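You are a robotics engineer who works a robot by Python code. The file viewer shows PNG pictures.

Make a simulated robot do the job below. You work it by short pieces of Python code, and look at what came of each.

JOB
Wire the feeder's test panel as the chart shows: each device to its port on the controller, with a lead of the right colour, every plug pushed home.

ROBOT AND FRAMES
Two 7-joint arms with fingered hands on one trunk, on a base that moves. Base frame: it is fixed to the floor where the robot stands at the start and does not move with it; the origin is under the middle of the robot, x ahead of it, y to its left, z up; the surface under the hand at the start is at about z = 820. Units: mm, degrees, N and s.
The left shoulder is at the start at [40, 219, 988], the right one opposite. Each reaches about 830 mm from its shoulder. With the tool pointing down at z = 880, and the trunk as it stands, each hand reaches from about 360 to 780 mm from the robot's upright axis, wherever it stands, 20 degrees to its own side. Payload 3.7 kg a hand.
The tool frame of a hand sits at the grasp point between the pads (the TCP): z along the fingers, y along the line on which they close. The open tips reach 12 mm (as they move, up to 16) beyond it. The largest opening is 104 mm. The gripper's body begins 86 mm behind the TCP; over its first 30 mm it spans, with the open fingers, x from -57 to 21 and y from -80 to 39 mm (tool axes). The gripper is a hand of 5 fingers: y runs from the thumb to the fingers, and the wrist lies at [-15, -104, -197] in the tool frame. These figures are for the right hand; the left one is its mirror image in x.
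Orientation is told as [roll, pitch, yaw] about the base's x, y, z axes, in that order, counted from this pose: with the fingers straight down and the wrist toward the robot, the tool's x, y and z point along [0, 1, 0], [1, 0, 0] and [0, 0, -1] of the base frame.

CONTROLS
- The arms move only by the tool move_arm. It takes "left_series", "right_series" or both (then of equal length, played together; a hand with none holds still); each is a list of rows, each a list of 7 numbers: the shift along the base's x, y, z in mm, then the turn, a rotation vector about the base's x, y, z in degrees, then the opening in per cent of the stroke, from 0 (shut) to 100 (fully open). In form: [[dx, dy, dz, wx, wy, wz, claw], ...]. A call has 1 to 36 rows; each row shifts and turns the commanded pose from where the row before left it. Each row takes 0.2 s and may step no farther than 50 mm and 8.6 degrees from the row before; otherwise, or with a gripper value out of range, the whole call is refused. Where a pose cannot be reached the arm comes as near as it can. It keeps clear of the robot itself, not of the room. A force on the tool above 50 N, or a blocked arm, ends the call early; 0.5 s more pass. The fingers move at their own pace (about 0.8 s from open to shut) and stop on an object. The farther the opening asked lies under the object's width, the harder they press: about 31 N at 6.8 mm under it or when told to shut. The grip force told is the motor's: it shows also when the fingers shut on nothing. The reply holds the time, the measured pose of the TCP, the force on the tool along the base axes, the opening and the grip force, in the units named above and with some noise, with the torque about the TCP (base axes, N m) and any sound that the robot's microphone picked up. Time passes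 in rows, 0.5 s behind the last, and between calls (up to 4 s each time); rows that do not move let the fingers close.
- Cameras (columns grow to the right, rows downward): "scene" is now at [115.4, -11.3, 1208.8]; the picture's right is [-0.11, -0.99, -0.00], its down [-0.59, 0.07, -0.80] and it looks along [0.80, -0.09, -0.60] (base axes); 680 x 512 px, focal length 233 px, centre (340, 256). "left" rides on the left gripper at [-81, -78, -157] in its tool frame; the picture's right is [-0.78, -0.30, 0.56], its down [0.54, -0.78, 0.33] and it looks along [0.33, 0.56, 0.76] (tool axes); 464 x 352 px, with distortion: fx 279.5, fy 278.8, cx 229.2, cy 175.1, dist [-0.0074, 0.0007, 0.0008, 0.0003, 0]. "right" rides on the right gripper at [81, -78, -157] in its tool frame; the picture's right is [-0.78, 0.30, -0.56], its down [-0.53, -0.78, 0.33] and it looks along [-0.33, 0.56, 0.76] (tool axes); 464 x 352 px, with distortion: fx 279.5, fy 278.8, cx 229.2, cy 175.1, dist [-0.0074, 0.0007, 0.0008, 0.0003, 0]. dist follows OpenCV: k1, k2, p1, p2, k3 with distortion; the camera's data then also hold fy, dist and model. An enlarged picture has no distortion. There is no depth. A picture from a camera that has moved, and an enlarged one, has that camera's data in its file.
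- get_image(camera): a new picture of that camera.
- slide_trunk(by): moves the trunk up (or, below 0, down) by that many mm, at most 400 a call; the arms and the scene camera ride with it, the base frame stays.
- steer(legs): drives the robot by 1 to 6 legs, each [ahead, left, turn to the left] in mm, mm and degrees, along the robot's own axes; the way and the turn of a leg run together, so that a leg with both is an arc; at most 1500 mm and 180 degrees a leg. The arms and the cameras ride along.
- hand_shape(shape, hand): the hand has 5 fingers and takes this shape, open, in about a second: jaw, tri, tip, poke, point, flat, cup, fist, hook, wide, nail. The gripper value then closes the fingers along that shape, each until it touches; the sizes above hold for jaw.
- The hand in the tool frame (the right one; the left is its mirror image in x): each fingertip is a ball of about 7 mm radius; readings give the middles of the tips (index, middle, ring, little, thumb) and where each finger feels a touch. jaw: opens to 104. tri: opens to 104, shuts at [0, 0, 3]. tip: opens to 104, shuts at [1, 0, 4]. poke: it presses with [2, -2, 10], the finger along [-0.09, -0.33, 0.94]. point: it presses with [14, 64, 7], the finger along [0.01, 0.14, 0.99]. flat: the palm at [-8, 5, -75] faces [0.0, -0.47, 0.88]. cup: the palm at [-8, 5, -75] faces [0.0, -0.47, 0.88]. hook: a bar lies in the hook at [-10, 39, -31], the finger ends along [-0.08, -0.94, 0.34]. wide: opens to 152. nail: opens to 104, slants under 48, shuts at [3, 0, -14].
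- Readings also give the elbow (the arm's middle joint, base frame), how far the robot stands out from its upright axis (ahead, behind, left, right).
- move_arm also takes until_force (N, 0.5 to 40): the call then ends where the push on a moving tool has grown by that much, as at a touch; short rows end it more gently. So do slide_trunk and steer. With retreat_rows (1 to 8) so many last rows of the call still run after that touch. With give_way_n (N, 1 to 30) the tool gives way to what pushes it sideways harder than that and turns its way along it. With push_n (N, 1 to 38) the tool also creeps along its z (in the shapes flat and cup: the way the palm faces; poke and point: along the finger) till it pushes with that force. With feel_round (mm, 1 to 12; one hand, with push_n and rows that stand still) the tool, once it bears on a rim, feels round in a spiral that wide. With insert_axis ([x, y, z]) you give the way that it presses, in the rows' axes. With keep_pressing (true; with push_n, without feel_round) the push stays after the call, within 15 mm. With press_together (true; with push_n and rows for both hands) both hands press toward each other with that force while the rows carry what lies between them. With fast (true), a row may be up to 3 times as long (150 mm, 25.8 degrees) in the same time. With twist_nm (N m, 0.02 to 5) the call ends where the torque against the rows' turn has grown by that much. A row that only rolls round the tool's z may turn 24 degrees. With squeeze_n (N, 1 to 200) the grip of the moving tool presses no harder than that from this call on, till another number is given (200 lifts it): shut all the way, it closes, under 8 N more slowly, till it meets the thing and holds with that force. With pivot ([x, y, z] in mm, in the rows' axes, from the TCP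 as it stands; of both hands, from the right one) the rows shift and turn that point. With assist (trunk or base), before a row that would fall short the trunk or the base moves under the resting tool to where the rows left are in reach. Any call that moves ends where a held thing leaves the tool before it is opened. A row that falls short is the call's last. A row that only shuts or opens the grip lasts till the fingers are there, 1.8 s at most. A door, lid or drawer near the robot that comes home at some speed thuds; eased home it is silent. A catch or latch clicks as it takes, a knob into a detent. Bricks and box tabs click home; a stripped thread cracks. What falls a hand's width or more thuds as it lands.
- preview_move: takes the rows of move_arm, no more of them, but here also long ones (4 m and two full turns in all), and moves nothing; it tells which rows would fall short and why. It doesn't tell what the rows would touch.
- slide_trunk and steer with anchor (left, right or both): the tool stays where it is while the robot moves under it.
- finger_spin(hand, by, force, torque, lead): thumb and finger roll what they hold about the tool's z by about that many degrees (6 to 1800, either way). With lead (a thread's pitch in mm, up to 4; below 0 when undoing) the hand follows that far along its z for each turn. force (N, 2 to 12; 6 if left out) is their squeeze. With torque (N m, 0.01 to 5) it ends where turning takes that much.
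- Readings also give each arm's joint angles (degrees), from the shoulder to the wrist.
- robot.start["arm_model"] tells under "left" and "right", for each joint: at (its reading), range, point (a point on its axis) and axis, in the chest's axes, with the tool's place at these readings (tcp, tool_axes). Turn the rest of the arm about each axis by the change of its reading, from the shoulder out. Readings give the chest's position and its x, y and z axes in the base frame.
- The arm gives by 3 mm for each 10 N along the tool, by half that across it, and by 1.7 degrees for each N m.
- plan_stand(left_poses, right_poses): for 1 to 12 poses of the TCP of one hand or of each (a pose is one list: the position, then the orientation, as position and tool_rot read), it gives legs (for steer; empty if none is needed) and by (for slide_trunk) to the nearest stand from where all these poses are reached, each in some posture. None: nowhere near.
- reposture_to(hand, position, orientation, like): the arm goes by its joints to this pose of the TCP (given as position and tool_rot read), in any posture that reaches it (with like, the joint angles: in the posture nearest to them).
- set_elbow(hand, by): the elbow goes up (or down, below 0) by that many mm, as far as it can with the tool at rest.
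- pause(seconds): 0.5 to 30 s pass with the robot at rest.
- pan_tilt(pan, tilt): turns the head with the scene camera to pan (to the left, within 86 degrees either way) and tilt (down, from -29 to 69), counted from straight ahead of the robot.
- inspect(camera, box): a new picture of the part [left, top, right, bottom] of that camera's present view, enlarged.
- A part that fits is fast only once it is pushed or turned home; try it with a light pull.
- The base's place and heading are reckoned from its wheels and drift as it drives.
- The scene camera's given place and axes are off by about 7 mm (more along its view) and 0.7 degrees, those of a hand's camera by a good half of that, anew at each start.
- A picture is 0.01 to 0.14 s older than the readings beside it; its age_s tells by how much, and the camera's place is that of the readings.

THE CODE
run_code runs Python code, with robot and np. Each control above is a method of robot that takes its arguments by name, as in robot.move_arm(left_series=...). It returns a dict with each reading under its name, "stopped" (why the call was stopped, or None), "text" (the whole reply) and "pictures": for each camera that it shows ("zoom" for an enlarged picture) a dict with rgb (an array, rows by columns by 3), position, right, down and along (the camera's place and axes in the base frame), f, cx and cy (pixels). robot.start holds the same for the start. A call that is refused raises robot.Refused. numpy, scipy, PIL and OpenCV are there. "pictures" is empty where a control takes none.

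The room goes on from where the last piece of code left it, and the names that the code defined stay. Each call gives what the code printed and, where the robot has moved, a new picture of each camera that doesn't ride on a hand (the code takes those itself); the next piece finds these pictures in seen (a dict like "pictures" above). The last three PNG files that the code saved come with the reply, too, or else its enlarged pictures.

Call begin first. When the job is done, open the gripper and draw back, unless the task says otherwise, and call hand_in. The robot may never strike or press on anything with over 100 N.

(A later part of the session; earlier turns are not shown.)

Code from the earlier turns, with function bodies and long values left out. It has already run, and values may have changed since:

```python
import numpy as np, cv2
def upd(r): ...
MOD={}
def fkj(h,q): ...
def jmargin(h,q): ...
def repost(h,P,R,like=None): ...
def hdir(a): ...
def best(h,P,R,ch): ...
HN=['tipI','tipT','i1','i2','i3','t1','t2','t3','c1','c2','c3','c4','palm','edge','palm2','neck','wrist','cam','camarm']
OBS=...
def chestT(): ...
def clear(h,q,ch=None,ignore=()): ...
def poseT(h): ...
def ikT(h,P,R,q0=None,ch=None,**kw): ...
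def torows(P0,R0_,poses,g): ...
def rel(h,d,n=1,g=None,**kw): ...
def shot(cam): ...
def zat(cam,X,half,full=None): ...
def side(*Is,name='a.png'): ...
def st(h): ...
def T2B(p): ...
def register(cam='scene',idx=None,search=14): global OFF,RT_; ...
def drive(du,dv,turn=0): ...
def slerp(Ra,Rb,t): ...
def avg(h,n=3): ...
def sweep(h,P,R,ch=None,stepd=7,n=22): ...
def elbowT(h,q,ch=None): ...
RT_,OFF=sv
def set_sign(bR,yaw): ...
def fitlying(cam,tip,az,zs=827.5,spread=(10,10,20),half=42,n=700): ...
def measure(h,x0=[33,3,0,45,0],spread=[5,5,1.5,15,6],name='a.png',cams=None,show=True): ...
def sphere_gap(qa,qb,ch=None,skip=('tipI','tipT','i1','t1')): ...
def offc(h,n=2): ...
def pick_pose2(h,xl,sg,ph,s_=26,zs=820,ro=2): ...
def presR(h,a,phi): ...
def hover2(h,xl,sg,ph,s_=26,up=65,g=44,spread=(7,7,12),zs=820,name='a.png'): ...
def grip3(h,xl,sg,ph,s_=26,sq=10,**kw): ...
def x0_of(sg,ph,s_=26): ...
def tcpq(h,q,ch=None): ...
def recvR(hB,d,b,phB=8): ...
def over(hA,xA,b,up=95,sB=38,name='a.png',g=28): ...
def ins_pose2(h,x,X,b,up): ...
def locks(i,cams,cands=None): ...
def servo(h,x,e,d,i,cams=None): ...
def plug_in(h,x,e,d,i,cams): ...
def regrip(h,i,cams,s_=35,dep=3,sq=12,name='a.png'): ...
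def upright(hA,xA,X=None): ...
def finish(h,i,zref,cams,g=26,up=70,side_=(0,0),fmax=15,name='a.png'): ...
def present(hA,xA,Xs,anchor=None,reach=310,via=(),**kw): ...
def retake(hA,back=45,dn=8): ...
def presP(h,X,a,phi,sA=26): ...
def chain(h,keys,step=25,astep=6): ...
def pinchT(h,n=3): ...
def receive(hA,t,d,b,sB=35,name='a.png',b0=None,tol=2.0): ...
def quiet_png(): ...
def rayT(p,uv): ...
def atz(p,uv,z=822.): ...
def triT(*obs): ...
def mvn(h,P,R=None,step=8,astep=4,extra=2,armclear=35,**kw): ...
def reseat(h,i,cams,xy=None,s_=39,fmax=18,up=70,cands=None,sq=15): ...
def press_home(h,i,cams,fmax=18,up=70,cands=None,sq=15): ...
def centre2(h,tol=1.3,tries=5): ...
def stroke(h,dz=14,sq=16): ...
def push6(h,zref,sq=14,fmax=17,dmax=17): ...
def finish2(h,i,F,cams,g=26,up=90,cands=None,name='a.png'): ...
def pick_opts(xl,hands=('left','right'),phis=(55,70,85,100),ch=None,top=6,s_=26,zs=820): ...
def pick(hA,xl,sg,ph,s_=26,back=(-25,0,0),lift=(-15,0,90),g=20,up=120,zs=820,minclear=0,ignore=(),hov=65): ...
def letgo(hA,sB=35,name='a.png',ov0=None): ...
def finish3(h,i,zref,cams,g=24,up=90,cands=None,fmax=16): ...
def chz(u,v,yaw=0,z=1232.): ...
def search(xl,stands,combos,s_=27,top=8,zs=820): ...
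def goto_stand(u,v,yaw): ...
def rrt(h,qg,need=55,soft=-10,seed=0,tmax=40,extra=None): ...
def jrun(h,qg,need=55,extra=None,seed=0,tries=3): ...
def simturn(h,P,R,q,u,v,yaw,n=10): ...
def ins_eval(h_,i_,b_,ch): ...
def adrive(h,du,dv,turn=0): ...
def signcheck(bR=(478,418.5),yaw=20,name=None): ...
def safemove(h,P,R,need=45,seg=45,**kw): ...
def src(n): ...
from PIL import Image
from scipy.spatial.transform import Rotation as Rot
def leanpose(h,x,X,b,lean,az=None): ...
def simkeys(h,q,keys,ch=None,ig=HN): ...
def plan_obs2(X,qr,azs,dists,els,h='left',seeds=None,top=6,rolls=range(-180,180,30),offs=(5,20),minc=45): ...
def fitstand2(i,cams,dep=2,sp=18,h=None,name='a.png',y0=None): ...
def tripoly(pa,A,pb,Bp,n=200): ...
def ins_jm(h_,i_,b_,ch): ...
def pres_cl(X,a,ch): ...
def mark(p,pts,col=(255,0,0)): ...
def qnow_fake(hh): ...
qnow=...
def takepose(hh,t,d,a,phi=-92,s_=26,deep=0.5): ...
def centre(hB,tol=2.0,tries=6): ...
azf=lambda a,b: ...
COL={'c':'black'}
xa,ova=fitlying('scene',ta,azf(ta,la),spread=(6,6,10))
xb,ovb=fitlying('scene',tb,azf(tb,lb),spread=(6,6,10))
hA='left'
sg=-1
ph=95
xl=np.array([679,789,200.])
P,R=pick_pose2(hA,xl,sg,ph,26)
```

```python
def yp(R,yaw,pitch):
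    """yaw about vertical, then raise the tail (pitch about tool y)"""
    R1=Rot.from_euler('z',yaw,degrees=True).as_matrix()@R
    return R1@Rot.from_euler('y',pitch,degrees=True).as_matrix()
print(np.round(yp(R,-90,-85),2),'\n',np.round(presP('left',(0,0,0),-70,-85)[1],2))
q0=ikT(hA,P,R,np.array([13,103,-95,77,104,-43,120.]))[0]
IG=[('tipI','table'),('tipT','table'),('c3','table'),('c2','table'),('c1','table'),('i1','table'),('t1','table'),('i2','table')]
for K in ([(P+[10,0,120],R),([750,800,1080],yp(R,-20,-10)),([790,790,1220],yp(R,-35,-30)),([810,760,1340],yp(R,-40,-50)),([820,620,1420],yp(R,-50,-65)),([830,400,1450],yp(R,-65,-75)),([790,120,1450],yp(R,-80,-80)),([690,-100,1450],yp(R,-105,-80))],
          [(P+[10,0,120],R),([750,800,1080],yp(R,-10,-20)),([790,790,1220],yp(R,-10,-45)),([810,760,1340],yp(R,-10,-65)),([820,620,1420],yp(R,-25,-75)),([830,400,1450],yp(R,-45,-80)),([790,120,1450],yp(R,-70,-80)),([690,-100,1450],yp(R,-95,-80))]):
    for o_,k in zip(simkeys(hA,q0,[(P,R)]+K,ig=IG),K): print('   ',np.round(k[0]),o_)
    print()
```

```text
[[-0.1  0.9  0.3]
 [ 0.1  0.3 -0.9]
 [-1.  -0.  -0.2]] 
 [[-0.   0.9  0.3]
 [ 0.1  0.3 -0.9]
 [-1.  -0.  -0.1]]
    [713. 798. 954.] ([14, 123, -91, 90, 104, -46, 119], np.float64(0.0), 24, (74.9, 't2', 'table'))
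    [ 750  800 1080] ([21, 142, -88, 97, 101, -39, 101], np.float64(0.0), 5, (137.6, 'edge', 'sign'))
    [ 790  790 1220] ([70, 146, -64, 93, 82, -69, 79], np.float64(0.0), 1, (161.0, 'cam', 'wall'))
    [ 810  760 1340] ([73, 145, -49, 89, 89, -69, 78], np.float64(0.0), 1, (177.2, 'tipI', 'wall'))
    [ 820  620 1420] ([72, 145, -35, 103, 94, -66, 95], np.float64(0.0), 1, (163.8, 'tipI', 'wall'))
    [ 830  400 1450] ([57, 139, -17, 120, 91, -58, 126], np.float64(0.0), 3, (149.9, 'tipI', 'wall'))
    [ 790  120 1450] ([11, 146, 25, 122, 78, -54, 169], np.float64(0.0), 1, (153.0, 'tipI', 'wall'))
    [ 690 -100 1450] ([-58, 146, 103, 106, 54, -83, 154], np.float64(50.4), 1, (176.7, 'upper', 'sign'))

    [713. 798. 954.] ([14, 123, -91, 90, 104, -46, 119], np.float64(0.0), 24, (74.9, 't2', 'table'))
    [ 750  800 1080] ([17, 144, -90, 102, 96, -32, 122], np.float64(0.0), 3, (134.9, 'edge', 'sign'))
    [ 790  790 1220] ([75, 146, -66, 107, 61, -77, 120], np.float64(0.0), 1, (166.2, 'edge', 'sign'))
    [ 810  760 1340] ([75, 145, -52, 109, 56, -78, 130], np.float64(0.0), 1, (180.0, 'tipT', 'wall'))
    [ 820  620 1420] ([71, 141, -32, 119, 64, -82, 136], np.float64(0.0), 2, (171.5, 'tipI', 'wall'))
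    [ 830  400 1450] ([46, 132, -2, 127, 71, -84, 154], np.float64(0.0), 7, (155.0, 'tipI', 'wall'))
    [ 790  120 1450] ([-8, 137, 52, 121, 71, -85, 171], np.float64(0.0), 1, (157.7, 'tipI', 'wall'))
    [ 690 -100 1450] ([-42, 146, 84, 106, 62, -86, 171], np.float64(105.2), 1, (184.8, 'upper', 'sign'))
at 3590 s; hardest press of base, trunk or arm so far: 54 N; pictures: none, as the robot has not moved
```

```python
for P_,R_ in [(P,R),(P+[10,0,120],R),([770,790,1080],yp(R,-20,-10)),([800,770,1220],yp(R,-35,-30)),([820,740,1340],yp(R,-40,-50))]:
    S_=sweep(hA,np.array(P_,float),R_,stepd=12,n=14); S_=[q for q in S_ if q[5]<0]
    print(np.round(P_)); print('   ',[(np.round(q).astype(int).tolist(),round(clear(hA,q,ignore=HN)[0])) for q in sorted(S_,key=lambda q:q[0])[::2]])
print(MOD['left']['rng'])
```

```text
[703. 798. 834.]
    [([-63, 113, -54, 81, 157, -17, 96], 107), ([-55, 111, -57, 81, 143, -19, 107], 107), ([-35, 107, -67, 81, 121, -24, 121], 104), ([-9, 105, -83, 81, 106, -32, 128], 98), ([19, 105, -101, 81, 95, -40, 131], 90), ([48, 108, -117, 81, 85, -49, 131], 78), ([75, 115, -128, 81, 72, -62, 127], 53), ([100, 125, -130, 81, 56, -77, 120], 6), ([121, 136, -124, 81, 37, -91, 107], -57), ([139, 144, -116, 81, 17, -99, 92], -47)]
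[713. 798. 954.]
    [([-63, 129, -76, 90, -142, -27, 41], 133), ([-53, 128, -77, 90, -161, -24, 55], 143), ([-35, 125, -80, 90, 161, -24, 84], 148), ([-24, 124, -82, 90, 142, -27, 98], 148), ([-5, 123, -86, 90, 119, -36, 113], 146), ([20, 123, -92, 90, 100, -50, 120], 141), ([48, 125, -99, 90, 84, -66, 120], 127), ([75, 128, -103, 90, 69, -83, 116], 96), ([100, 132, -105, 90, 52, -99, 107], 38), ([123, 136, -103, 90, 32, -111, 93], -20), ([125, 136, -103, 90, 29, -112, 92], -25)]
[ 770  790 1080]
    [([-49, 141, -95, 96, -114, -31, -3], 169), ([-34, 142, -92, 96, -139, -21, 14], 180), ([-27, 142, -91, 96, -161, -18, 31], 184), ([-15, 142, -89, 96, 161, -18, 63], 187), ([-8, 142, -88, 96, 140, -21, 79], 189), ([7, 141, -86, 96, 115, -31, 96], 190), ([28, 140, -83, 96, 94, -48, 103], 190), ([53, 137, -81, 96, 78, -68, 102], 187), ([78, 134, -81, 96, 63, -87, 95], 137), ([104, 132, -82, 96, 46, -102, 84], 60), ([123, 130, -84, 96, 32, -111, 73], 8), ([126, 130, -85, 96, 29, -112, 71], 1)]
[ 800  770 1220]
    [([71, 144, -63, 96, 79, -72, 83], 189), ([79, 141, -60, 96, 73, -80, 81], 172), ([101, 131, -58, 96, 56, -98, 72], 77), ([125, 122, -61, 96, 39, -111, 60], 4)]
[ 820  740 1340]
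    [([72, 144, -48, 92, 87, -70, 83], 189), ([79, 139, -44, 92, 81, -77, 82], 174), ([97, 125, -38, 92, 63, -96, 76], 85), ([118, 112, -40, 92, 45, -110, 65], 41), ([121, 111, -41, 92, 42, -111, 64], 39)]
[[ -66.  170.]
 [ -23.  147.]
 [-147.  147.]
 [   2.  144.]
 [-164.  164.]
 [-115.  115.]
 [-172.  172.]]
at 3590 s; hardest press of base, trunk or arm so far: 54 N; pictures: none, as the robot has not moved
```

```python
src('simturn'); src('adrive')
P1=np.array([760,790,1020.]); R1=yp(R,-15,-5)
o=simkeys(hA,q0,[(P,R),(P+[10,0,120],R),(P1,R1)],ig=IG); print(o); q=np.array(o[-1][0],float)
for st_ in [(245,225,-40),(245,225,-30),(245,225,-20),(245,225,-10),(245,225,0)]:
    ch=chz(*st_); q,e=ikT(hA,P1,R1,q,ch,margin=1); print(st_,np.round(q),round(e,1),clear(hA,q,ch),np.round(elbowT(hA,q,ch)))
K=[([780,780,1150],yp(R,-25,-25)),([790,770,1280],yp(R,-35,-45)),([790,720,1390],yp(R,-45,-60)),([790,560,1430],yp(R,-60,-70)),([770,330,1440],yp(R,-75,-75))]
for o_,k in zip(simkeys(hA,q,[(P1,R1)]+K,ch,ig=IG),K): print('   ',np.round(k[0]),o_)
```

```text
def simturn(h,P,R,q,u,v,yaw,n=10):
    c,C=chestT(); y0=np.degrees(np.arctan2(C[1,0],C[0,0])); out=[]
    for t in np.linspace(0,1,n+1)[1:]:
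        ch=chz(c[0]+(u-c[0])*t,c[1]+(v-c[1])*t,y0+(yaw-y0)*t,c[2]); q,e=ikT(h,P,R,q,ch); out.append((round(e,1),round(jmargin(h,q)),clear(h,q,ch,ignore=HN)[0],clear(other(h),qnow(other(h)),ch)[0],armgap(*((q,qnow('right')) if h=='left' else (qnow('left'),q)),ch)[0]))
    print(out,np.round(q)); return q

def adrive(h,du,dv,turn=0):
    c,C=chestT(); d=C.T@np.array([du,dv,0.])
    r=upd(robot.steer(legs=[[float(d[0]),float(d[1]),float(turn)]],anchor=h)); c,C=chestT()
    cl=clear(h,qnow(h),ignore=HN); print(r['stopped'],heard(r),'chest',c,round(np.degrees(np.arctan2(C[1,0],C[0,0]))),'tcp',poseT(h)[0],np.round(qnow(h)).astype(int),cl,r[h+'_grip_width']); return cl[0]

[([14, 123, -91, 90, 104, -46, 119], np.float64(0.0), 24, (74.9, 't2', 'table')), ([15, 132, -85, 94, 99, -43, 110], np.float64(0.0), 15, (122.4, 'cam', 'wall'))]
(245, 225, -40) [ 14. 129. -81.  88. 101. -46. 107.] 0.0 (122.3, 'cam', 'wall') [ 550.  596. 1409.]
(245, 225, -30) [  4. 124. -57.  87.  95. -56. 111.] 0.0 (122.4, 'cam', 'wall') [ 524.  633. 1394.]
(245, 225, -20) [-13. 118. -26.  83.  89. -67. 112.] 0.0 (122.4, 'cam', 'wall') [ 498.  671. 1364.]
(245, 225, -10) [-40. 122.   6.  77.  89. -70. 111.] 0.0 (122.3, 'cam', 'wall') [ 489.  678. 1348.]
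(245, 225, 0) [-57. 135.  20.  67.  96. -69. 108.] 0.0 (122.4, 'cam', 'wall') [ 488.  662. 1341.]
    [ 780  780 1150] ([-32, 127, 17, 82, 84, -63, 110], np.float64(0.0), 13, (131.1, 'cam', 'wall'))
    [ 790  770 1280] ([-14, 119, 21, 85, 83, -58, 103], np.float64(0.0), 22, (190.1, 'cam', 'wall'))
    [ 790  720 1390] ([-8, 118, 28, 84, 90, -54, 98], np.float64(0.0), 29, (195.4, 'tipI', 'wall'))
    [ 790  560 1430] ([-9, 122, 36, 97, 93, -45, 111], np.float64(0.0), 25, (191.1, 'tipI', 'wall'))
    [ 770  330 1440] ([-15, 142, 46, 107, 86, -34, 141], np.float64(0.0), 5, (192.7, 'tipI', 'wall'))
at 3590 s; hardest press of base, trunk or arm so far: 54 N; pictures: none, as the robot has not moved
```

```python
q,e=ikT(hA,P1,R1,np.array([75,131,-90,94,68,-80,100.])); print(np.round(q),clear(hA,q),np.round(elbowT(hA,q)))
for st_ in [(245,225,-40),(245,225,-30),(245,225,-20),(245,225,-10),(245,225,0)]:
    ch=chz(*st_); q,e=ikT(hA,P1,R1,q,ch,margin=1); print(st_,np.round(q),round(e,1),clear(hA,q,ch),np.round(elbowT(hA,q,ch)))
for o_,k in zip(simkeys(hA,q,[(P1,R1)]+K,ch,ig=IG),K): print('   ',np.round(k[0]),o_)
```

```text
[ 73. 131. -90.  94.  65. -82. 104.] (122.4, 'cam', 'wall') [ 468.  681. 1288.]
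(245, 225, -40) [ 72. 125. -89.  88.  66. -83. 103.] 0.0 (122.4, 'cam', 'wall') [ 467.  679. 1283.]
(245, 225, -30) [ 70. 111. -81.  87.  63. -88. 105.] 0.0 (113.6, 'fore', 'sign') [ 464.  703. 1267.]
(245, 225, -20) [ 70.  94. -74.  83.  58. -95. 104.] 0.0 (90.7, 'fore', 'sign') [ 462.  718. 1239.]
(245, 225, -10) [  72.   77.  -70.   77.   51. -100.  101.] 0.0 (66.6, 'fore', 'sign') [ 462.  719. 1211.]
(245, 225, 0) [  77.   59.  -70.   67.   45. -101.   96.] 0.0 (55.5, 'fore', 'sign') [ 461.  706. 1197.]
    [ 780  780 1150] ([84, 68, -62, 82, 47, -96, 96], np.float64(0.0), 14, (65.4, 'fore', 'sign'))
    [ 790  770 1280] ([91, 71, -54, 85, 53, -88, 91], np.float64(0.0), 20, (113.5, 'fore', 'sign'))
    [ 790  720 1390] ([99, 68, -47, 84, 59, -85, 89], np.float64(0.0), 28, (135.9, 'fore', 'sign'))
    [ 790  560 1430] ([98, 61, -44, 97, 64, -83, 102], np.float64(0.0), 30, (135.5, 'fore', 'sign'))
    [ 770  330 1440] ([101, 39, -48, 107, 58, -84, 122], np.float64(0.0), 30, (134.0, 'fore', 'sign'))
at 3590 s; hardest press of base, trunk or arm so far: 54 N; pictures: none, as the robot has not moved
```

```python
rel(hA,[0,0,0],g=26,squeeze_n=18)
P2=np.array([760,770,1060.]); qh,e=ikT(hA,P2,R1,np.array([42,135,-88,95,84,-60,105.])); print(np.round(qh),e,clear(hA,qh))
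path=rrt(hA,qh,need=80); print([np.round(q).astype(int).tolist() for q in path])
q0_=qnow(hA); print([ (np.round(tcpq(hA,q0_+(qh-q0_)*t_,chestT())[0]).astype(int).tolist(),round(clear(hA,q0_+(qh-q0_)*t_)[0])) for t_ in np.linspace(0,1,7)])
```

```text
[ 39. 135. -81.  97.  86. -66. 109.] 0.008447078288008895 (122.4, 'cam', 'wall')
[[75, 126, -81, 114, 89, -66, 90], [39, 135, -81, 97, 86, -66, 109]]
[([803, 164, 1269], 114), ([850, 223, 1179], 89), ([873, 308, 1094], 64), ([870, 415, 1026], 68), ([845, 537, 992], 66), ([804, 660, 1001], 88), ([760, 770, 1060], 122)]
at 3591 s; hardest press of base, trunk or arm so far: 54 N; pictures: scene
```

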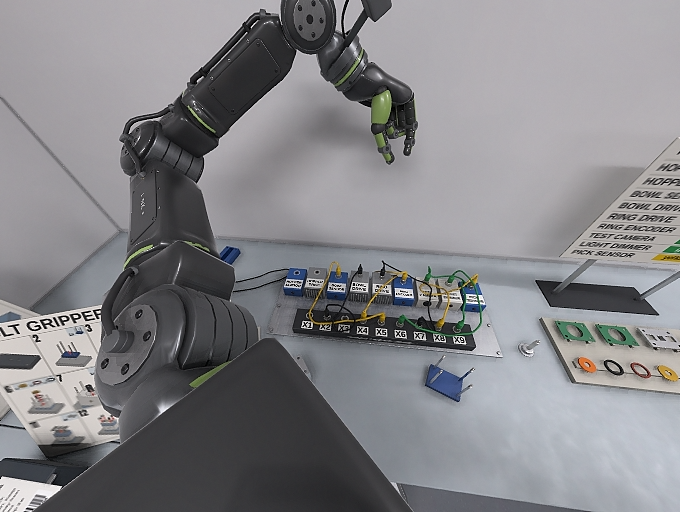

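```python
Pc,Rc=poseT(hA)
K=[([800,380,1200],slerp(Rc,R1,0.35)),([790,600,1130],slerp(Rc,R1,0.7)),(P2,R1),(P+[25,0,120],R),(P,R)]
for o_,k in zip(simkeys(hA,qnow(hA),[(Pc,Rc)]+K,ig=IG),K): print('   ',np.round(k[0]),o_)
print([np.round(tcpq(hA,q,chestT())[0]) for q in path])
```

```text
[ 800  380 1200] ([120, 105, -76, 125, 86, -101, 64], np.float64(0.0), 14, (56.9, 'fore', 'sign'))
    [ 790  600 1130] ([112, 126, -77, 120, 62, -112, 73], np.float64(0.0), 3, (24.1, 'fore', 'sign'))
    [ 760.  770. 1060.] ([107, 130, -87, 97, 44, -110, 89], np.float64(0.0), 3, (35.3, 'fore', 'sign'))
    [728. 798. 954.] ([113, 131, -105, 87, 42, -105, 101], np.float64(0.0), 6, (7.5, 'fore', 'sign'))
    [703. 798. 834.] ([121, 136, -124, 81, 37, -91, 107], np.float64(0.0), 11, (-57.6, 'fore', 'sign'))
[array([ 827.,  517., 1041.]), array([ 760.,  770., 1060.])]
at 3591 s; hardest press of base, trunk or arm so far: 54 N; pictures: none, as the robot has not moved
```

```python
def jwalk(h,path,maxd=22):
    for q in path:
        q0=qnow(h); n=int(np.ceil(np.abs((q-q0)*[1,1,1,1,.5,.6,.4]).max()/maxd))
        for k in range(1,n+1):
            qq=q0+(q-q0)*k/n; P,R,_,_=fkj(h,qq); ch=chestT()
            r=repost(h,T2B(ch[0]+ch[1]@P),RT_@ch[1]@R,qq)
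            if r.get('stopped'): st(h); raise RuntimeError('reposture stopped: %s'%r.get('stopped'))
            dv=np.abs(qnow(h)-qq).max()
            if dv>12: st(h); print('  differs',round(dv),np.round(qq)); return False
    st(h); return True
ok=jwalk(hA,path)
if ok:
    zl_=zat('left',[[680,800,825],[900,900,825]],60); Image.fromarray(zl_['rgb']).resize((928,708)).save('a.png')
```

```text
left T [ 760.2  771.3 1057. ] F [ 1.   0.  -0.2] w 28.2 gf 0.0 q [ 40 136 -81  98  85 -66 109] clr (125.7, 'cam', 'wall') []
at 3598 s; hardest press of base, trunk or arm so far: 54 N; pictures: scene, a.png
```

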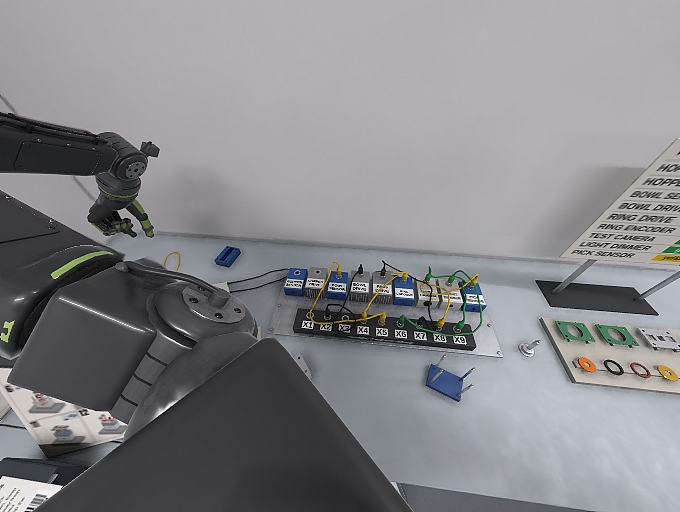

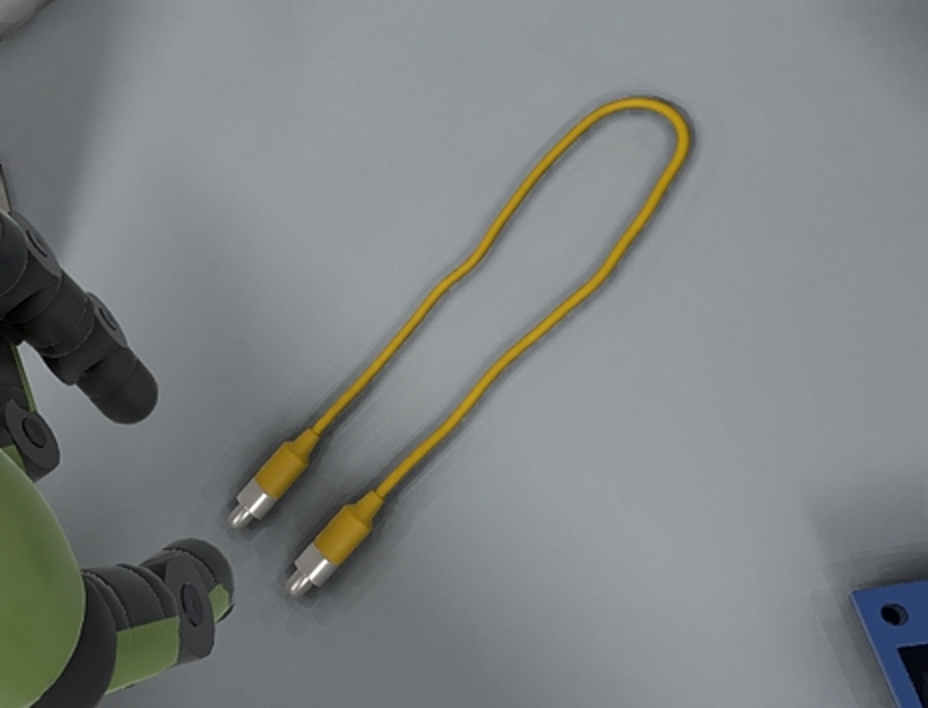

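```python
tp=atz(zl_,(291/2,592/2),827.5); tl=atz(zl_,(381/2,492/2),827.5); print(tp,azf(tp,tl))
xl,ov=fitlying('left',tp,azf(tp,tl),spread=(5,5,8)); P,R=pick_pose2(hA,xl,sg,ph,26)
mvn(hA,P+[15,0,120],R,step=15,armclear=50); st(hA)
print(simkeys(hA,qnow(hA),[poseT(hA),(P,R)],ig=HN))
xl,ov=hover2(hA,xl,sg,ph,name=None,up=65,g=38); st(hA)
w=grip3(hA,xl,sg,ph,s_=26,sq=12,g=19)
if w>4:
    rel(hA,[10,0,70],n=5); print(avg(hA,1),offc(hA,3))
    xA,ov2=measure(hA,x0=x0_of(sg,ph,26),cams=[hA],name=None); side(ov,*ov2,name='a.png')
else: side(ov,zat(hA,P,60)['rgb'],name='a.png')
st(hA)
```

```text
[686.  788.6 827.5] -155.8836344525415
lying [ 686.4  788.7 -155.8] 0.82
left T [725.  798.2 954.6] F [0.8 0.2 0.2] w 28.2 gf 0.2 q [ 40 122 -95  86  91 -66 121] clr (121.7, 'tipI', 'table') []
[([42, 106, -113, 78, 91, -50, 130], np.float64(0.0), 28, (87.7, 'fore', 'sign'))]
lying [ 683.3  788.  -155.6] 0.86
left T [704.  780.3 901. ] F [-0.2  0.7  0.2] w 39.4 gf 0.0 q [  40  118 -102   90   88  -59  130] clr (68.6, 'tipI', 'table') []
down err [ 0.2  1.1 -1.1] [[-3.2, 17.7, 12.9], None, None, None, None] True F [ 0.2 -0.2  0.7]
  shut w 6.9 5.9 F [-1.8  1.4  7. ] z 833.0 [[-1.4, 10.8, 7.7], None, None, None, [-0.6, -6.0, 3.2]]
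  lifted w 5.9 gf 11.7 tips [[-0.8, 12.2, 5.0], [0.1, -10.7, 3.9]] touch [[0.6, 8.5, 4.2], [-1.8, -5.7, 3.3]]
w 5.9 gf 11.9 tips [[-0.8, 12.2, 5.0], [0.1, -10.7, 3.9]] touch [[0.2, 7.6, 4.7], [-1.2, -5.5, 2.9]] [-0.2  0.  -2.4]
inhand [ 22.2  -2.7   2.4 -84.8   1.1] 0.59 w 5.9 gf 12.4
left T [716.1 797.5 908.8] F [-0.3  0.3 -0.5] w 5.9 gf 12.4 q [  40  117 -101   85   91  -59  125] clr (79.0, 'tipI', 'table') []
at 3615 s; hardest press of base, trunk or arm so far: 54 N; pictures: scene, a.png
```

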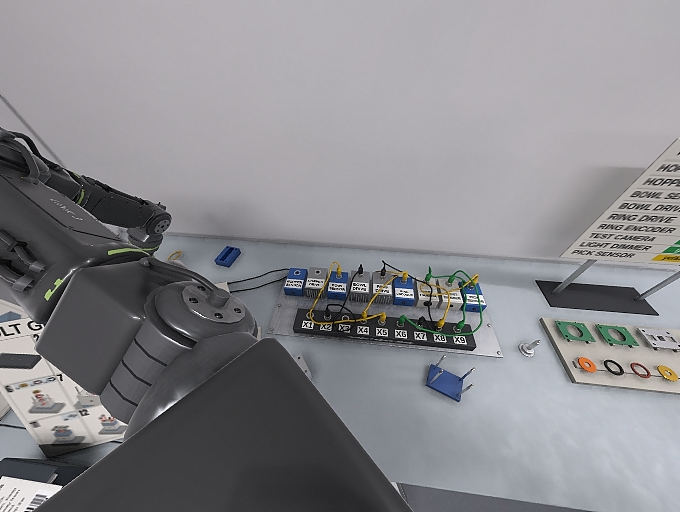

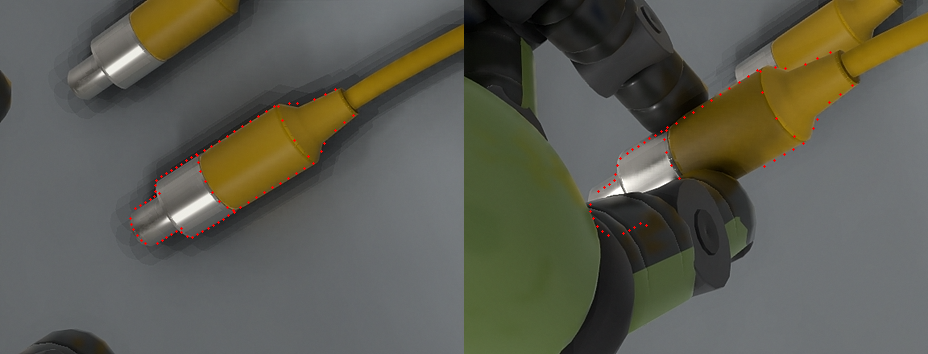

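```python
R1=yp(R,-15,-8); P1=np.array([765,795,1030.])
mvn(hA,P1,R1,step=12,armclear=50); st(hA); print(elbowT(hA,qnow(hA)))
qt,e=ikT(hA,P1,R1,np.array([75,131,-90,94,68,-80,100.])); dz=elbowT(hA,qt)[2]-elbowT(hA,qnow(hA))[2]; print(np.round(qt),dz,clear(hA,qt))
upd(robot.set_elbow(hand='left',by=float(dz))); st(hA); print(elbowT(hA,qnow(hA)))
q=simturn(hA,*poseT(hA),qnow(hA),245,225,-20,n=5)
```

```text
left T [ 762.6  797.5 1030.5] F [ 0.3 -0.5  0.5] w 5.9 gf 11.6 q [ 39 132 -86  92  86 -60 113] clr (123.0, 'cam', 'wall') []
[ 510.5  641.6 1384.1]
[ 73. 131. -89.  93.  65. -84. 107.] -97.26235442337634 (121.2, 'cam', 'wall')
left T [ 762.3  798.  1030.3] F [-0.4  0.6 -0.8] w 5.9 gf 12.8 q [ 73 131 -89  92  66 -83 106] clr (123.3, 'cam', 'wall') []
[ 465.8  683.3 1287.1]
[(np.float64(0.0), 23, 127.7, 355.8, 314), (np.float64(0.0), 27, 122.8, 326.5, 314), (np.float64(0.0), 25, 115.3, 299.8, 314), (np.float64(0.0), 22, 104.8, 276.6, 314), (np.float64(0.0), 19, 92.9, 258.0, 314)] [ 70.  95. -73.  82.  58. -96. 107.]
at 3620 s; hardest press of base, trunk or arm so far: 54 N; pictures: scene
```

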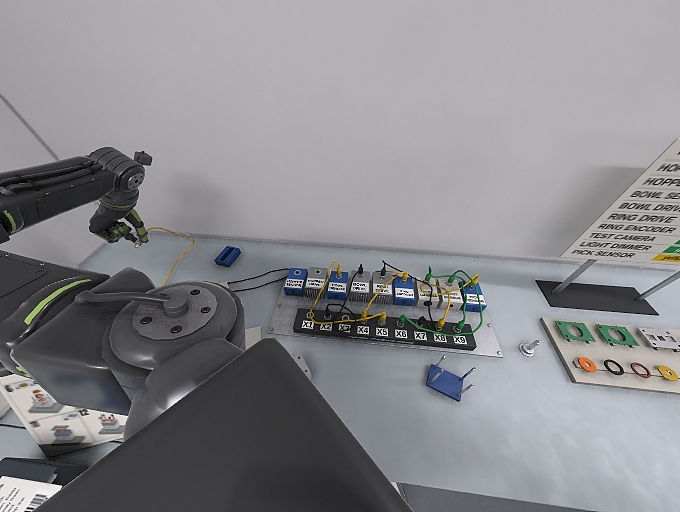

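```python
c,C=chestT()
cl=adrive(hA,245-c[0],0)
if cl>80: cl=adrive(hA,0,0,10)
if cl>80: cl=adrive(hA,0,0,10)
K=[([785,790,1150],yp(R,-25,-25)),([790,780,1250],yp(R,-35,-40)),([790,770,1330],yp(R,-40,-55))]
for o_,k in zip(simkeys(hA,qnow(hA),[poseT(hA)]+K,ig=IG),K): print('   ',np.round(k[0]),o_)
```

```text
None [] chest [ 245.7  225.4 1230.9] -40 tcp [ 764.9  797.2 1029.6] [ 72 126 -87  86  66 -84 106] (126.9, 'fore', 'sign') 5.9
None [] chest [ 245.7  225.1 1231. ] -30 tcp [ 764.1  795.3 1029.7] [ 69 111 -79  86  64 -89 108] (117.3, 'fore', 'sign') 5.9
None [] chest [ 245.1  224.5 1230.6] -20 tcp [ 764.3  795.  1029.6] [ 68  94 -70  82  58 -96 107] (91.7, 'fore', 'sign') 5.9
    [ 785  790 1150] ([76, 102, -60, 92, 55, -93, 101], np.float64(0.0), 19, (100.0, 'fore', 'sign'))
    [ 790  780 1250] ([83, 105, -52, 94, 59, -88, 92], np.float64(0.0), 23, (130.8, 'fore', 'sign'))
    [ 790  770 1330] ([89, 105, -45, 93, 62, -84, 91], np.float64(0.0), 28, (134.4, 'fore', 'sign'))
at 3627 s; hardest press of base, trunk or arm so far: 54 N; pictures: scene
```

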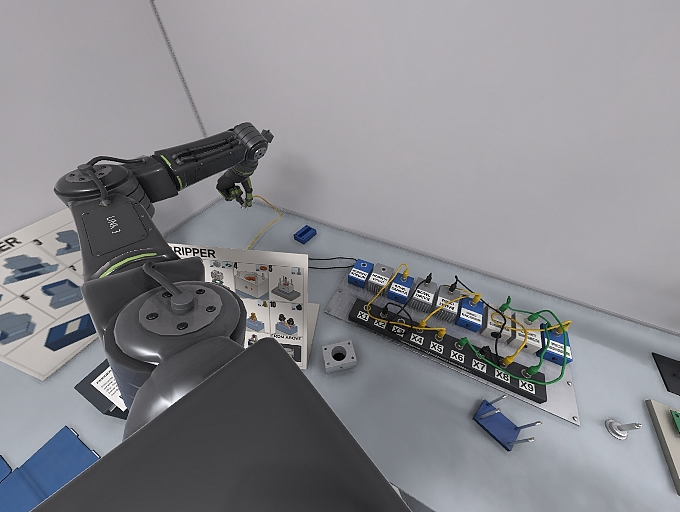

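```python
for P_,R_,sp in [([770,800,1150],yp(R,-25,-25),12),([765,810,1240],yp(R,-35,-42),8),([765,810,1310],yp(R,-40,-55),5),([765,810,1370],yp(R,-40,-62),6)]:
    mvn(hA,P_,R_,step=sp,astep=3,extra=1,armclear=50); st(hA)
upd(robot.pan_tilt(pan=50,tilt=35))
xA,ov2=measure(hA,x0=xA,spread=[3,3,1.5,20,6],cams=[hA],name=None); print(offc(hA,2))
z=zat('scene',[[800,790,1400],[800,790,830]],50); side(z['rgb'],*ov2,name='a.png')
```

```text
left T [ 771.7  799.3 1148.6] F [ 0.3 -0.5 -0.5] w 5.9 gf 11.9 q [ 74 106 -60  93  58 -90 100] clr (139.4, 'fore', 'sign') []
left T [ 762.9  811.5 1241.5] F [-0.6 -0.5  0.1] w 5.9 gf 11.9 q [ 83 114 -55  95  64 -80  91] clr (164.2, 'fore', 'sign') []
left T [ 763.   808.9 1309.4] F [-0.3  0.5 -1.1] w 4.9 gf 11.6 q [ 88 114 -50  92  69 -75  87] clr (163.0, 'fore', 'sign') []
left T [ 767.9  810.2 1369.7] F [-0.1  0.3 -0.7] w 4.9 gf 12.0 q [ 87 108 -38  86  67 -79  86] clr (146.2, 'fore', 'sign') []
inhand [ 21.7  -2.7   2.6 -89.1   1.5] 0.5 w 4.9 gf 11.6
[1.4 0.  1.4]
at 3654 s; hardest press of base, trunk or arm so far: 54 N; pictures: scene, a.png
```

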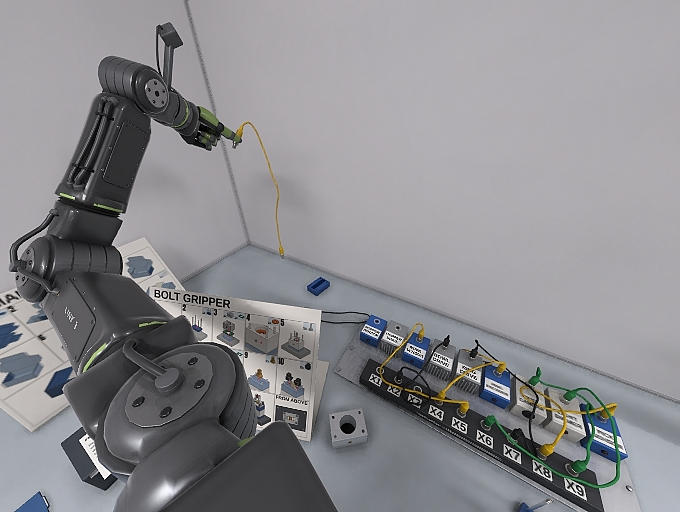

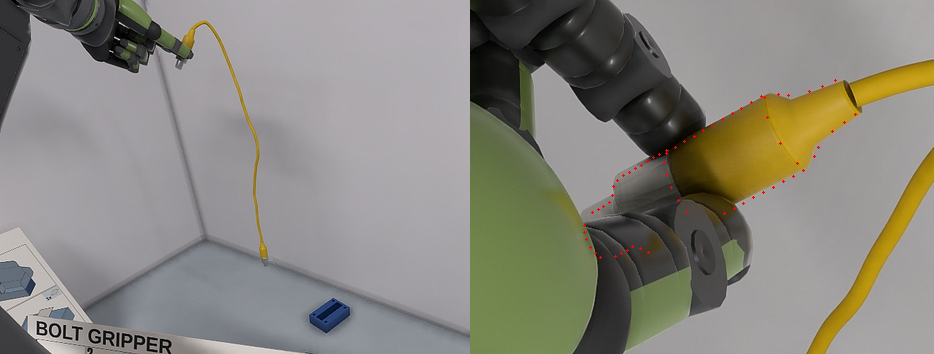

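```python
o_,v_=rayT(z,(265*680/470,265*512/354)); P_,R_=poseT(hA); c_=P_+hdir(-15)*45; s_=((c_-o_)[:2]@v_[:2])/(v_[:2]@v_[:2]); print('hanging tip',o_+v_*s_)
K=[([790,700,1400],yp(R,-50,-65)),([800,520,1410],yp(R,-65,-70)),([790,330,1410],yp(R,-80,-72)),([750,150,1410],yp(R,-98,-72))]
for o_,k in zip(simkeys(hA,qnow(hA),[poseT(hA)]+K,ig=IG),K): print('   ',np.round(k[0]),o_,sphere_gap(np.array(o_[0],float),qnow('right')))
```

```text
hanging tip [827.2 783.8 981.8]
    [ 790  700 1400] ([86, 99, -30, 96, 67, -86, 92], np.float64(0.0), 29, (121.9, 'fore', 'sign')) (314, 'upper', 'upper')
    [ 800  520 1410] ([87, 85, -28, 111, 67, -91, 107], np.float64(0.0), 24, (93.8, 'fore', 'sign')) (314, 'upper', 'upper')
    [ 790  330 1410] ([93, 60, -34, 118, 60, -97, 119], np.float64(0.0), 18, (89.8, 'fore', 'sign')) (314, 'upper', 'upper')
    [ 750  150 1410] ([96, 37, -42, 113, 55, -94, 123], np.float64(0.0), 17, (100.6, 'upper', 'sign')) (314, 'upper', 'upper')
at 3654 s; hardest press of base, trunk or arm so far: 54 N; pictures: none, as the robot has not moved
```

```python
for P_,R_ in K:
    mvn(hA,P_,R_,step=16,astep=3,extra=0,armclear=55)
st(hA); print(offc(hA,1))
upd(robot.pan_tilt(pan=0,tilt=40))
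drive(0,0,20); drive(0,-125); drive(0,0,22); c,C=chestT(); drive(270-c[0],100-c[1]); upd(robot.pan_tilt(pan=-12,tilt=45)); register(); c,C=chestT(); print(c,np.degrees(np.arctan2(C[1,0],C[0,0]))); st(hA); st('right')
xA,ov2=measure(hA,x0=xA,spread=[3,3,1.5,20,6],cams=[hA],name='a.png'); print(offc(hA,2))
```

```text
left T [ 750.2  149.5 1408.1] F [-0.   1.3 -0.4] w 4.2 gf 11.7 q [ 96  39 -43 115  56 -93 124] clr (118.5, 'upper', 'sign') []
[-0.5  0.   0.8]
clear [(118.4, 'upper', 'sign'), (211.3, 'edge', 'chart')]
None [] chest [ 246.   222.8 1230.9]
clear [(122.6, 'fore', 'sign'), (139.1, 'c3', 'chart')]
None [] chest [ 247.3   94.7 1231. ]
clear [(134.2, 'fore', 'sign'), (133.4, 'c3', 'chart')]
None [] chest [ 247.5   96.9 1230.6]
clear [(196.3, 'fore', 'sign'), (156.1, 'fore', 'chart')]
None [] chest [ 269.6  100.4 1231.6]
register n 4 shift [-1.1  5.4] rot 0.49 res 0.09
[ 268.8  101.8 1230.7] 22.55688645875607
left T [ 690.6  389.9 1408.8] F [ 0.7  0.2 -0.1] w 5.2 gf 11.8 q [ 96  39 -43 115  56 -93 124] clr (199.0, 'fore', 'sign') []
right T [ 795.     1.3 1270.4] F [-0.1 -0.1 -0.5] w 26.9 gf 0.1 q [117  75 -81 104 105 -77  35] clr (155.7, 'fore', 'chart') []
inhand [ 23.2  -3.6   2.4 -92.    2.7] 0.61 w 5.2 gf 11.8
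[0.7 0.  0.2]
at 3696 s; hardest press of base, trunk or arm so far: 54 N; pictures: scene, a.png
```

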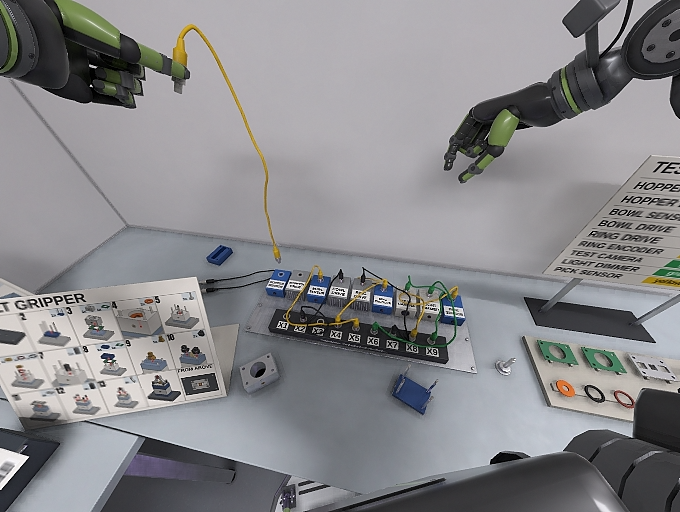

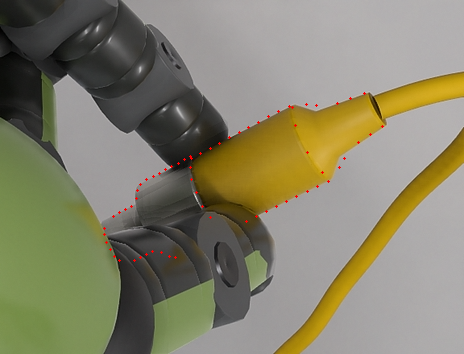

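```python
Pc,Rc=poseT(hA); print(np.round(Rc,2))
Rl=pick_pose2(hA,[500,240,100],-1,90)[1]
K=[([640,330,1380],slerp(Rc,Rl,0.25)),([595,295,1290],slerp(Rc,Rl,0.45)),([595,295,1205],slerp(Rc,Rl,0.5)),([595,235,1145],slerp(Rc,Rl,0.6)),([575,170,1070],slerp(Rc,Rl,0.75)),([525,140,1000],slerp(Rc,Rl,0.9)),([500,175,920],Rl),([504,214,850],Rl)]
for o_,k in zip(simkeys(hA,qnow(hA),[poseT(hA)]+K,ig=IG),K): print('   ',np.round(k[0]),o_,sphere_gap(np.array(o_[0],float),qnow('right')),np.round(elbowT(hA,np.array(o_[0],float))))
poses=chain(hA,K,step=45,astep=8); P0_,R0_=poseT(hA); print(len(poses),robot.preview_move(left_series=torows(P0_,R0_,poses,0)[:36])['text'][:400])
```

```text
[[-0.3  0.5  0.8]
 [ 0.2  0.9 -0.5]
 [-0.9 -0.  -0.4]]
    [ 640  330 1380] ([102, 36, -45, 119, 68, -101, 115], np.float64(0.0), 14, (202.0, 'fore', 'sign')) (314, 'upper', 'upper') [ 389.  579. 1300.]
    [ 595  295 1290] ([98, 36, -48, 133, 73, -104, 114], np.float64(0.0), 11, (199.5, 'fore', 'sign')) (296, 'cam', 'cam') [ 394.  581. 1281.]
    [ 595  295 1205] ([88, 40, -54, 141, 63, -99, 113], np.float64(0.0), 3, (170.2, 'fore', 'sign')) (299, 'cam', 'cam') [ 380.  594. 1234.]
    [ 595  235 1145] ([86, 26, -67, 142, 54, -104, 118], np.float64(0.0), 2, (131.8, 'fore', 'sign')) (216, 'cam', 'upper') [ 443.  545. 1219.]
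    [ 575  170 1070] ([84, 11, -82, 138, 48, -108, 120], np.float64(0.0), 2, (99.8, 'fore', 'sign')) (128, 'cam', 'upper') [ 494.  478. 1201.]
    [ 525  140 1000] ([80, 1, -94, 137, 45, -112, 122], np.float64(0.0), 3, (81.5, 'fore', 'sign')) (77, 'cam', 'upper') [ 514.  426. 1175.]
    [500 175 920] ([76, 6, -110, 138, 35, -105, 120], np.float64(0.0), 5, (73.4, 'fore', 'sign')) (130, 'cam', 'upper') [ 497.  450. 1148.]
    [504 214 850] ([73, 14, -123, 133, 21, -94, 119], np.float64(0.0), 7, (49.7, 'c3', 'alu')) (208, 'cam', 'upper') [ 469.  488. 1130.]
21 every row is in reach
left fingertips at the last pose, as now bent (base frame): [[542.0, 156.0, 844.0], [528.0, 164.0, 908.0], [527.0, 182.0, 916.0], [524.0, 193.0, 920.0], [519.0, 155.0, 847.0]]
at 3701 s; hardest press of base, trunk or arm so far: 54 N; pictures: scene
```

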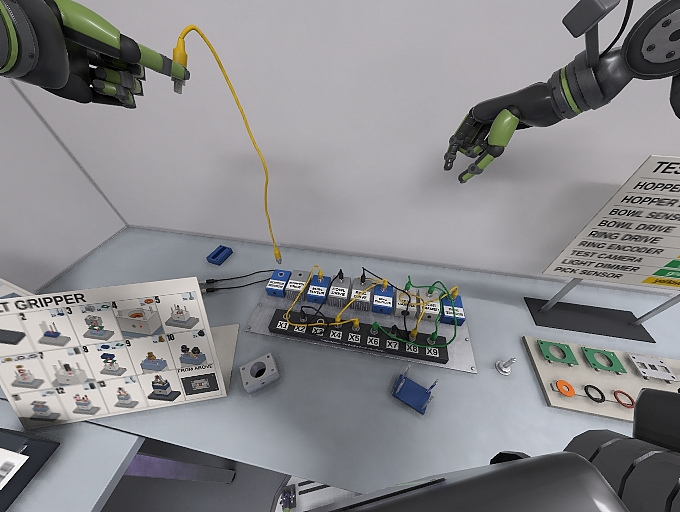

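```python
drive(-100,-30); register(); Pc,Rc=poseT(hA); print(Pc)
K=[([595,315,1380],slerp(Rc,Rl,0.2)),([585,285,1290],slerp(Rc,Rl,0.4)),([585,285,1205],slerp(Rc,Rl,0.5)),([590,230,1145],slerp(Rc,Rl,0.6)),([575,170,1070],slerp(Rc,Rl,0.75)),([530,140,1000],slerp(Rc,Rl,0.9)),([510,175,920],Rl),([514,214,850],Rl)]
for o_,k in zip(simkeys(hA,qnow(hA),[poseT(hA)]+K,ig=IG),K): print('   ',np.round(k[0]),o_,sphere_gap(np.array(o_[0],float),qnow('right')),np.round(elbowT(hA,np.array(o_[0],float))))
```

```text
clear [(199.0, 'fore', 'sign'), (155.7, 'fore', 'chart')]
None [] chest [ 166.7   71.4 1230. ]
register n 3 shift [ 1.4 -0.4] rot -0.02 res 0.05
[ 590.2  359.6 1409.3]
    [ 595  315 1380] ([99, 34, -48, 113, 61, -95, 113], np.float64(0.0), 20, (275.8, 'fore', 'sign')) (314, 'upper', 'upper') [ 303.  544. 1288.]
    [ 585  285 1290] ([94, 34, -54, 119, 62, -94, 106], np.float64(0.0), 21, (245.2, 'c3', 'sign')) (279, 'cam', 'cam') [ 308.  544. 1263.]
    [ 585  285 1205] ([86, 37, -60, 124, 56, -89, 101], np.float64(0.0), 20, (183.5, 'c3', 'sign')) (276, 'cam', 'cam') [ 296.  554. 1224.]
    [ 590  230 1145] ([84, 27, -68, 123, 49, -91, 102], np.float64(0.0), 20, (183.2, 'c3', 'sign')) (229, 'cam', 'cam') [ 340.  518. 1209.]
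    [ 575  170 1070] ([82, 16, -79, 121, 44, -94, 102], np.float64(0.0), 21, (179.7, 'tipI', 'plug3')) (188, 'cam', 'tipT') [ 379.  471. 1193.]
    [ 530  140 1000] ([78, 10, -89, 122, 42, -98, 101], np.float64(0.0), 17, (125.1, 'tipT', 'post0')) (160, 'cam', 'upper') [ 392.  440. 1167.]
    [510 175 920] ([74, 15, -99, 122, 35, -91, 96], np.float64(0.0), 19, (125.3, 'tipT', 'post0')) (193, 'cam', 'upper') [ 372.  462. 1143.]
    [514 214 850] ([68, 22, -106, 117, 25, -80, 95], np.float64(0.0), 23, (49.7, 'c3', 'alu')) (263, 'cam', 'upper') [ 338.  489. 1114.]
at 3712 s; hardest press of base, trunk or arm so far: 54 N; pictures: scene, 6333_zoom.png, 6334_zoom.png, 6335_zoom.png
```

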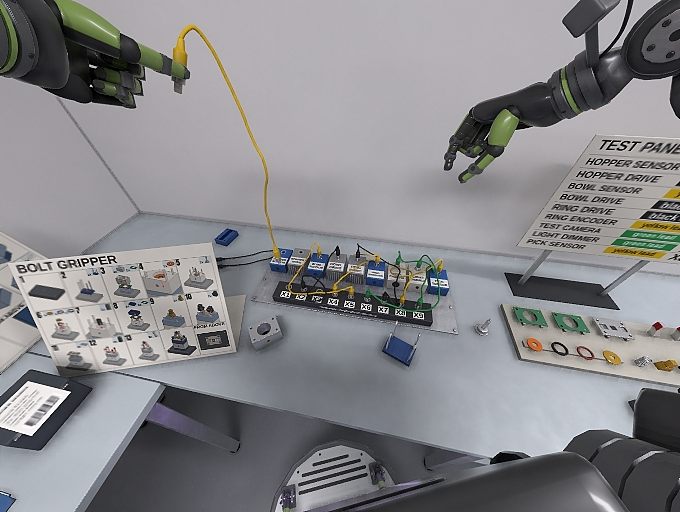

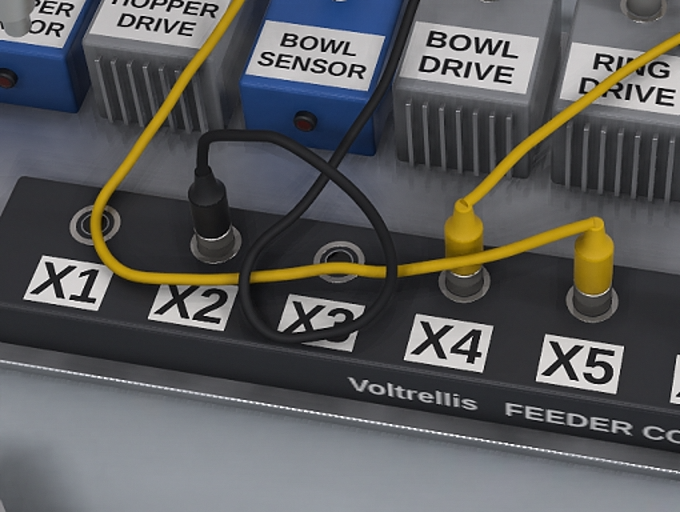

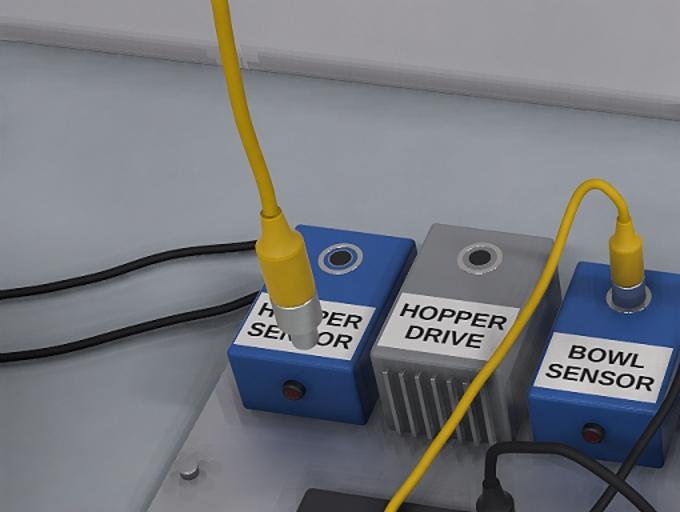

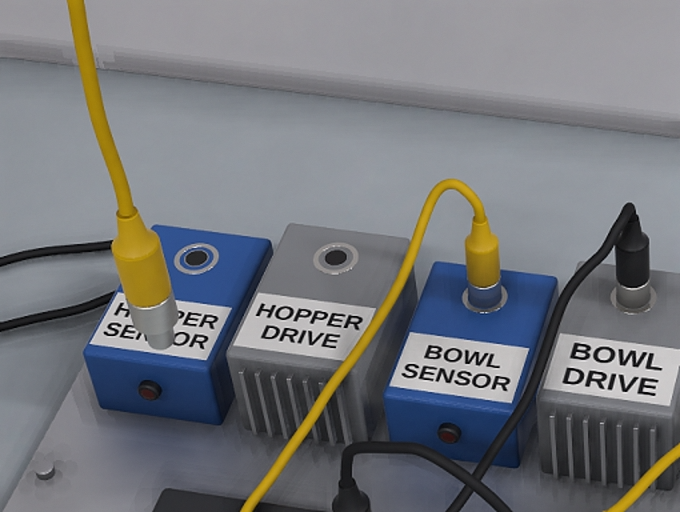

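```python
for P_,R_ in K[:2]: mvn(hA,P_,R_,step=10,astep=3,extra=0,armclear=55)
rel(hA,[0,0,0],n=10); st(hA)
zs_=zat('scene',[610,235,880],90); Image.fromarray(zs_['rgb']).save('a.png')
pr_=shot('right'); pl_=shot('left'); side(pr_['rgb'],pl_['rgb'],name='b.png')
```

```text
left T [ 585.7  282.9 1291. ] F [ 0.1  0.3 -1.2] w 5.6 gf 11.8 q [ 94  34 -53 120  62 -94 106] clr (249.5, 'c3', 'sign') []
at 3723 s; hardest press of base, trunk or arm so far: 54 N; pictures: scene, a.png, b.png
```

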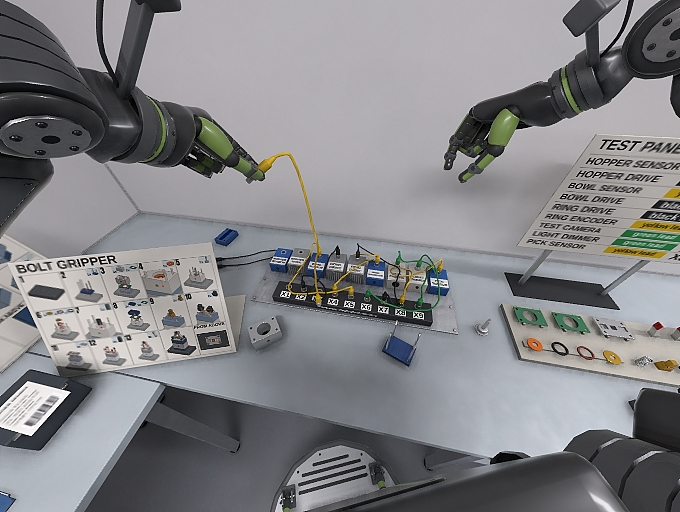

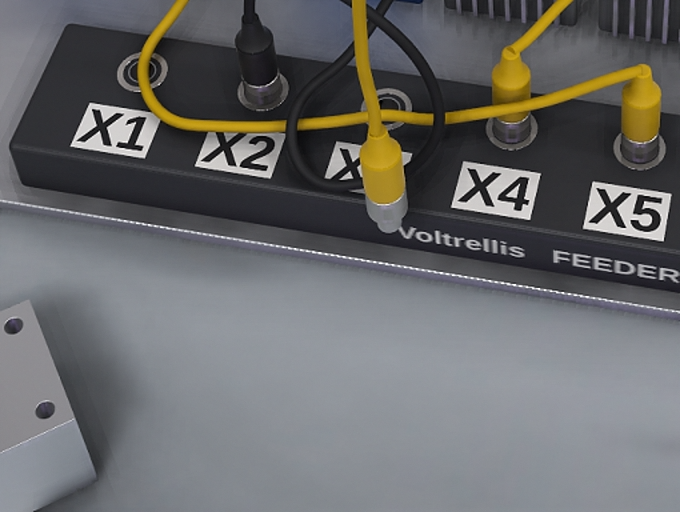

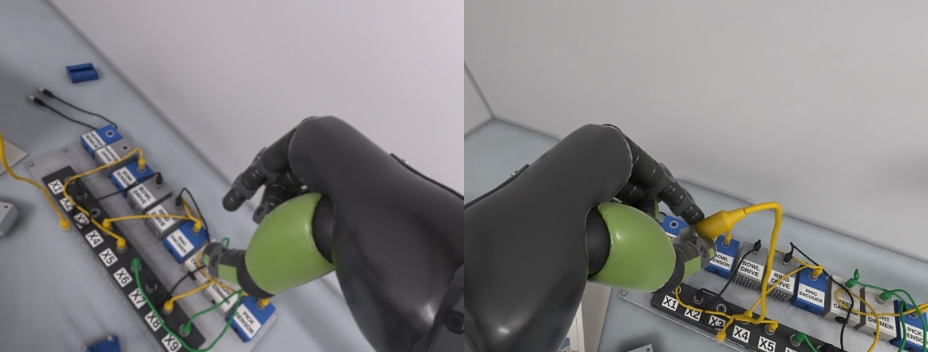

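```python
tp=triT((zs_,(388,229)),(pr_,(69,231))); tl=triT((zs_,(377,133)),(pr_,(60,217))); print(tp,tl)
```

```text
[635.5 227.2 864.7] [632.7 226.6 929.3]
at 3723 s; hardest press of base, trunk or arm so far: 54 N; pictures: none, as the robot has not moved
```

```python
R4=poseT(hA)[1]
mvn(hA,[540,315,1291],R4,step=3,extra=5,armclear=55)
mvn(hA,[540,305,1246],R4,step=5,extra=0,armclear=55); mvn(hA,[540,262,1236],R4,step=5,extra=0,armclear=55); mvn(hA,[545,222,1190],R4,step=6,extra=2,armclear=55); st(hA)
Image.fromarray(zat('scene',[590,200,860],110)['rgb']).save('a.png')
```

```text
left T [ 546.2  222.8 1191.7] F [-0.2  0.5 -0.7] w 5.3 gf 12.0 q [  85   29  -63  137   47 -100  123] clr (220.8, 'fore', 'sign') []
at 3744 s; hardest press of base, trunk or arm so far: 54 N; pictures: scene, a.png
```

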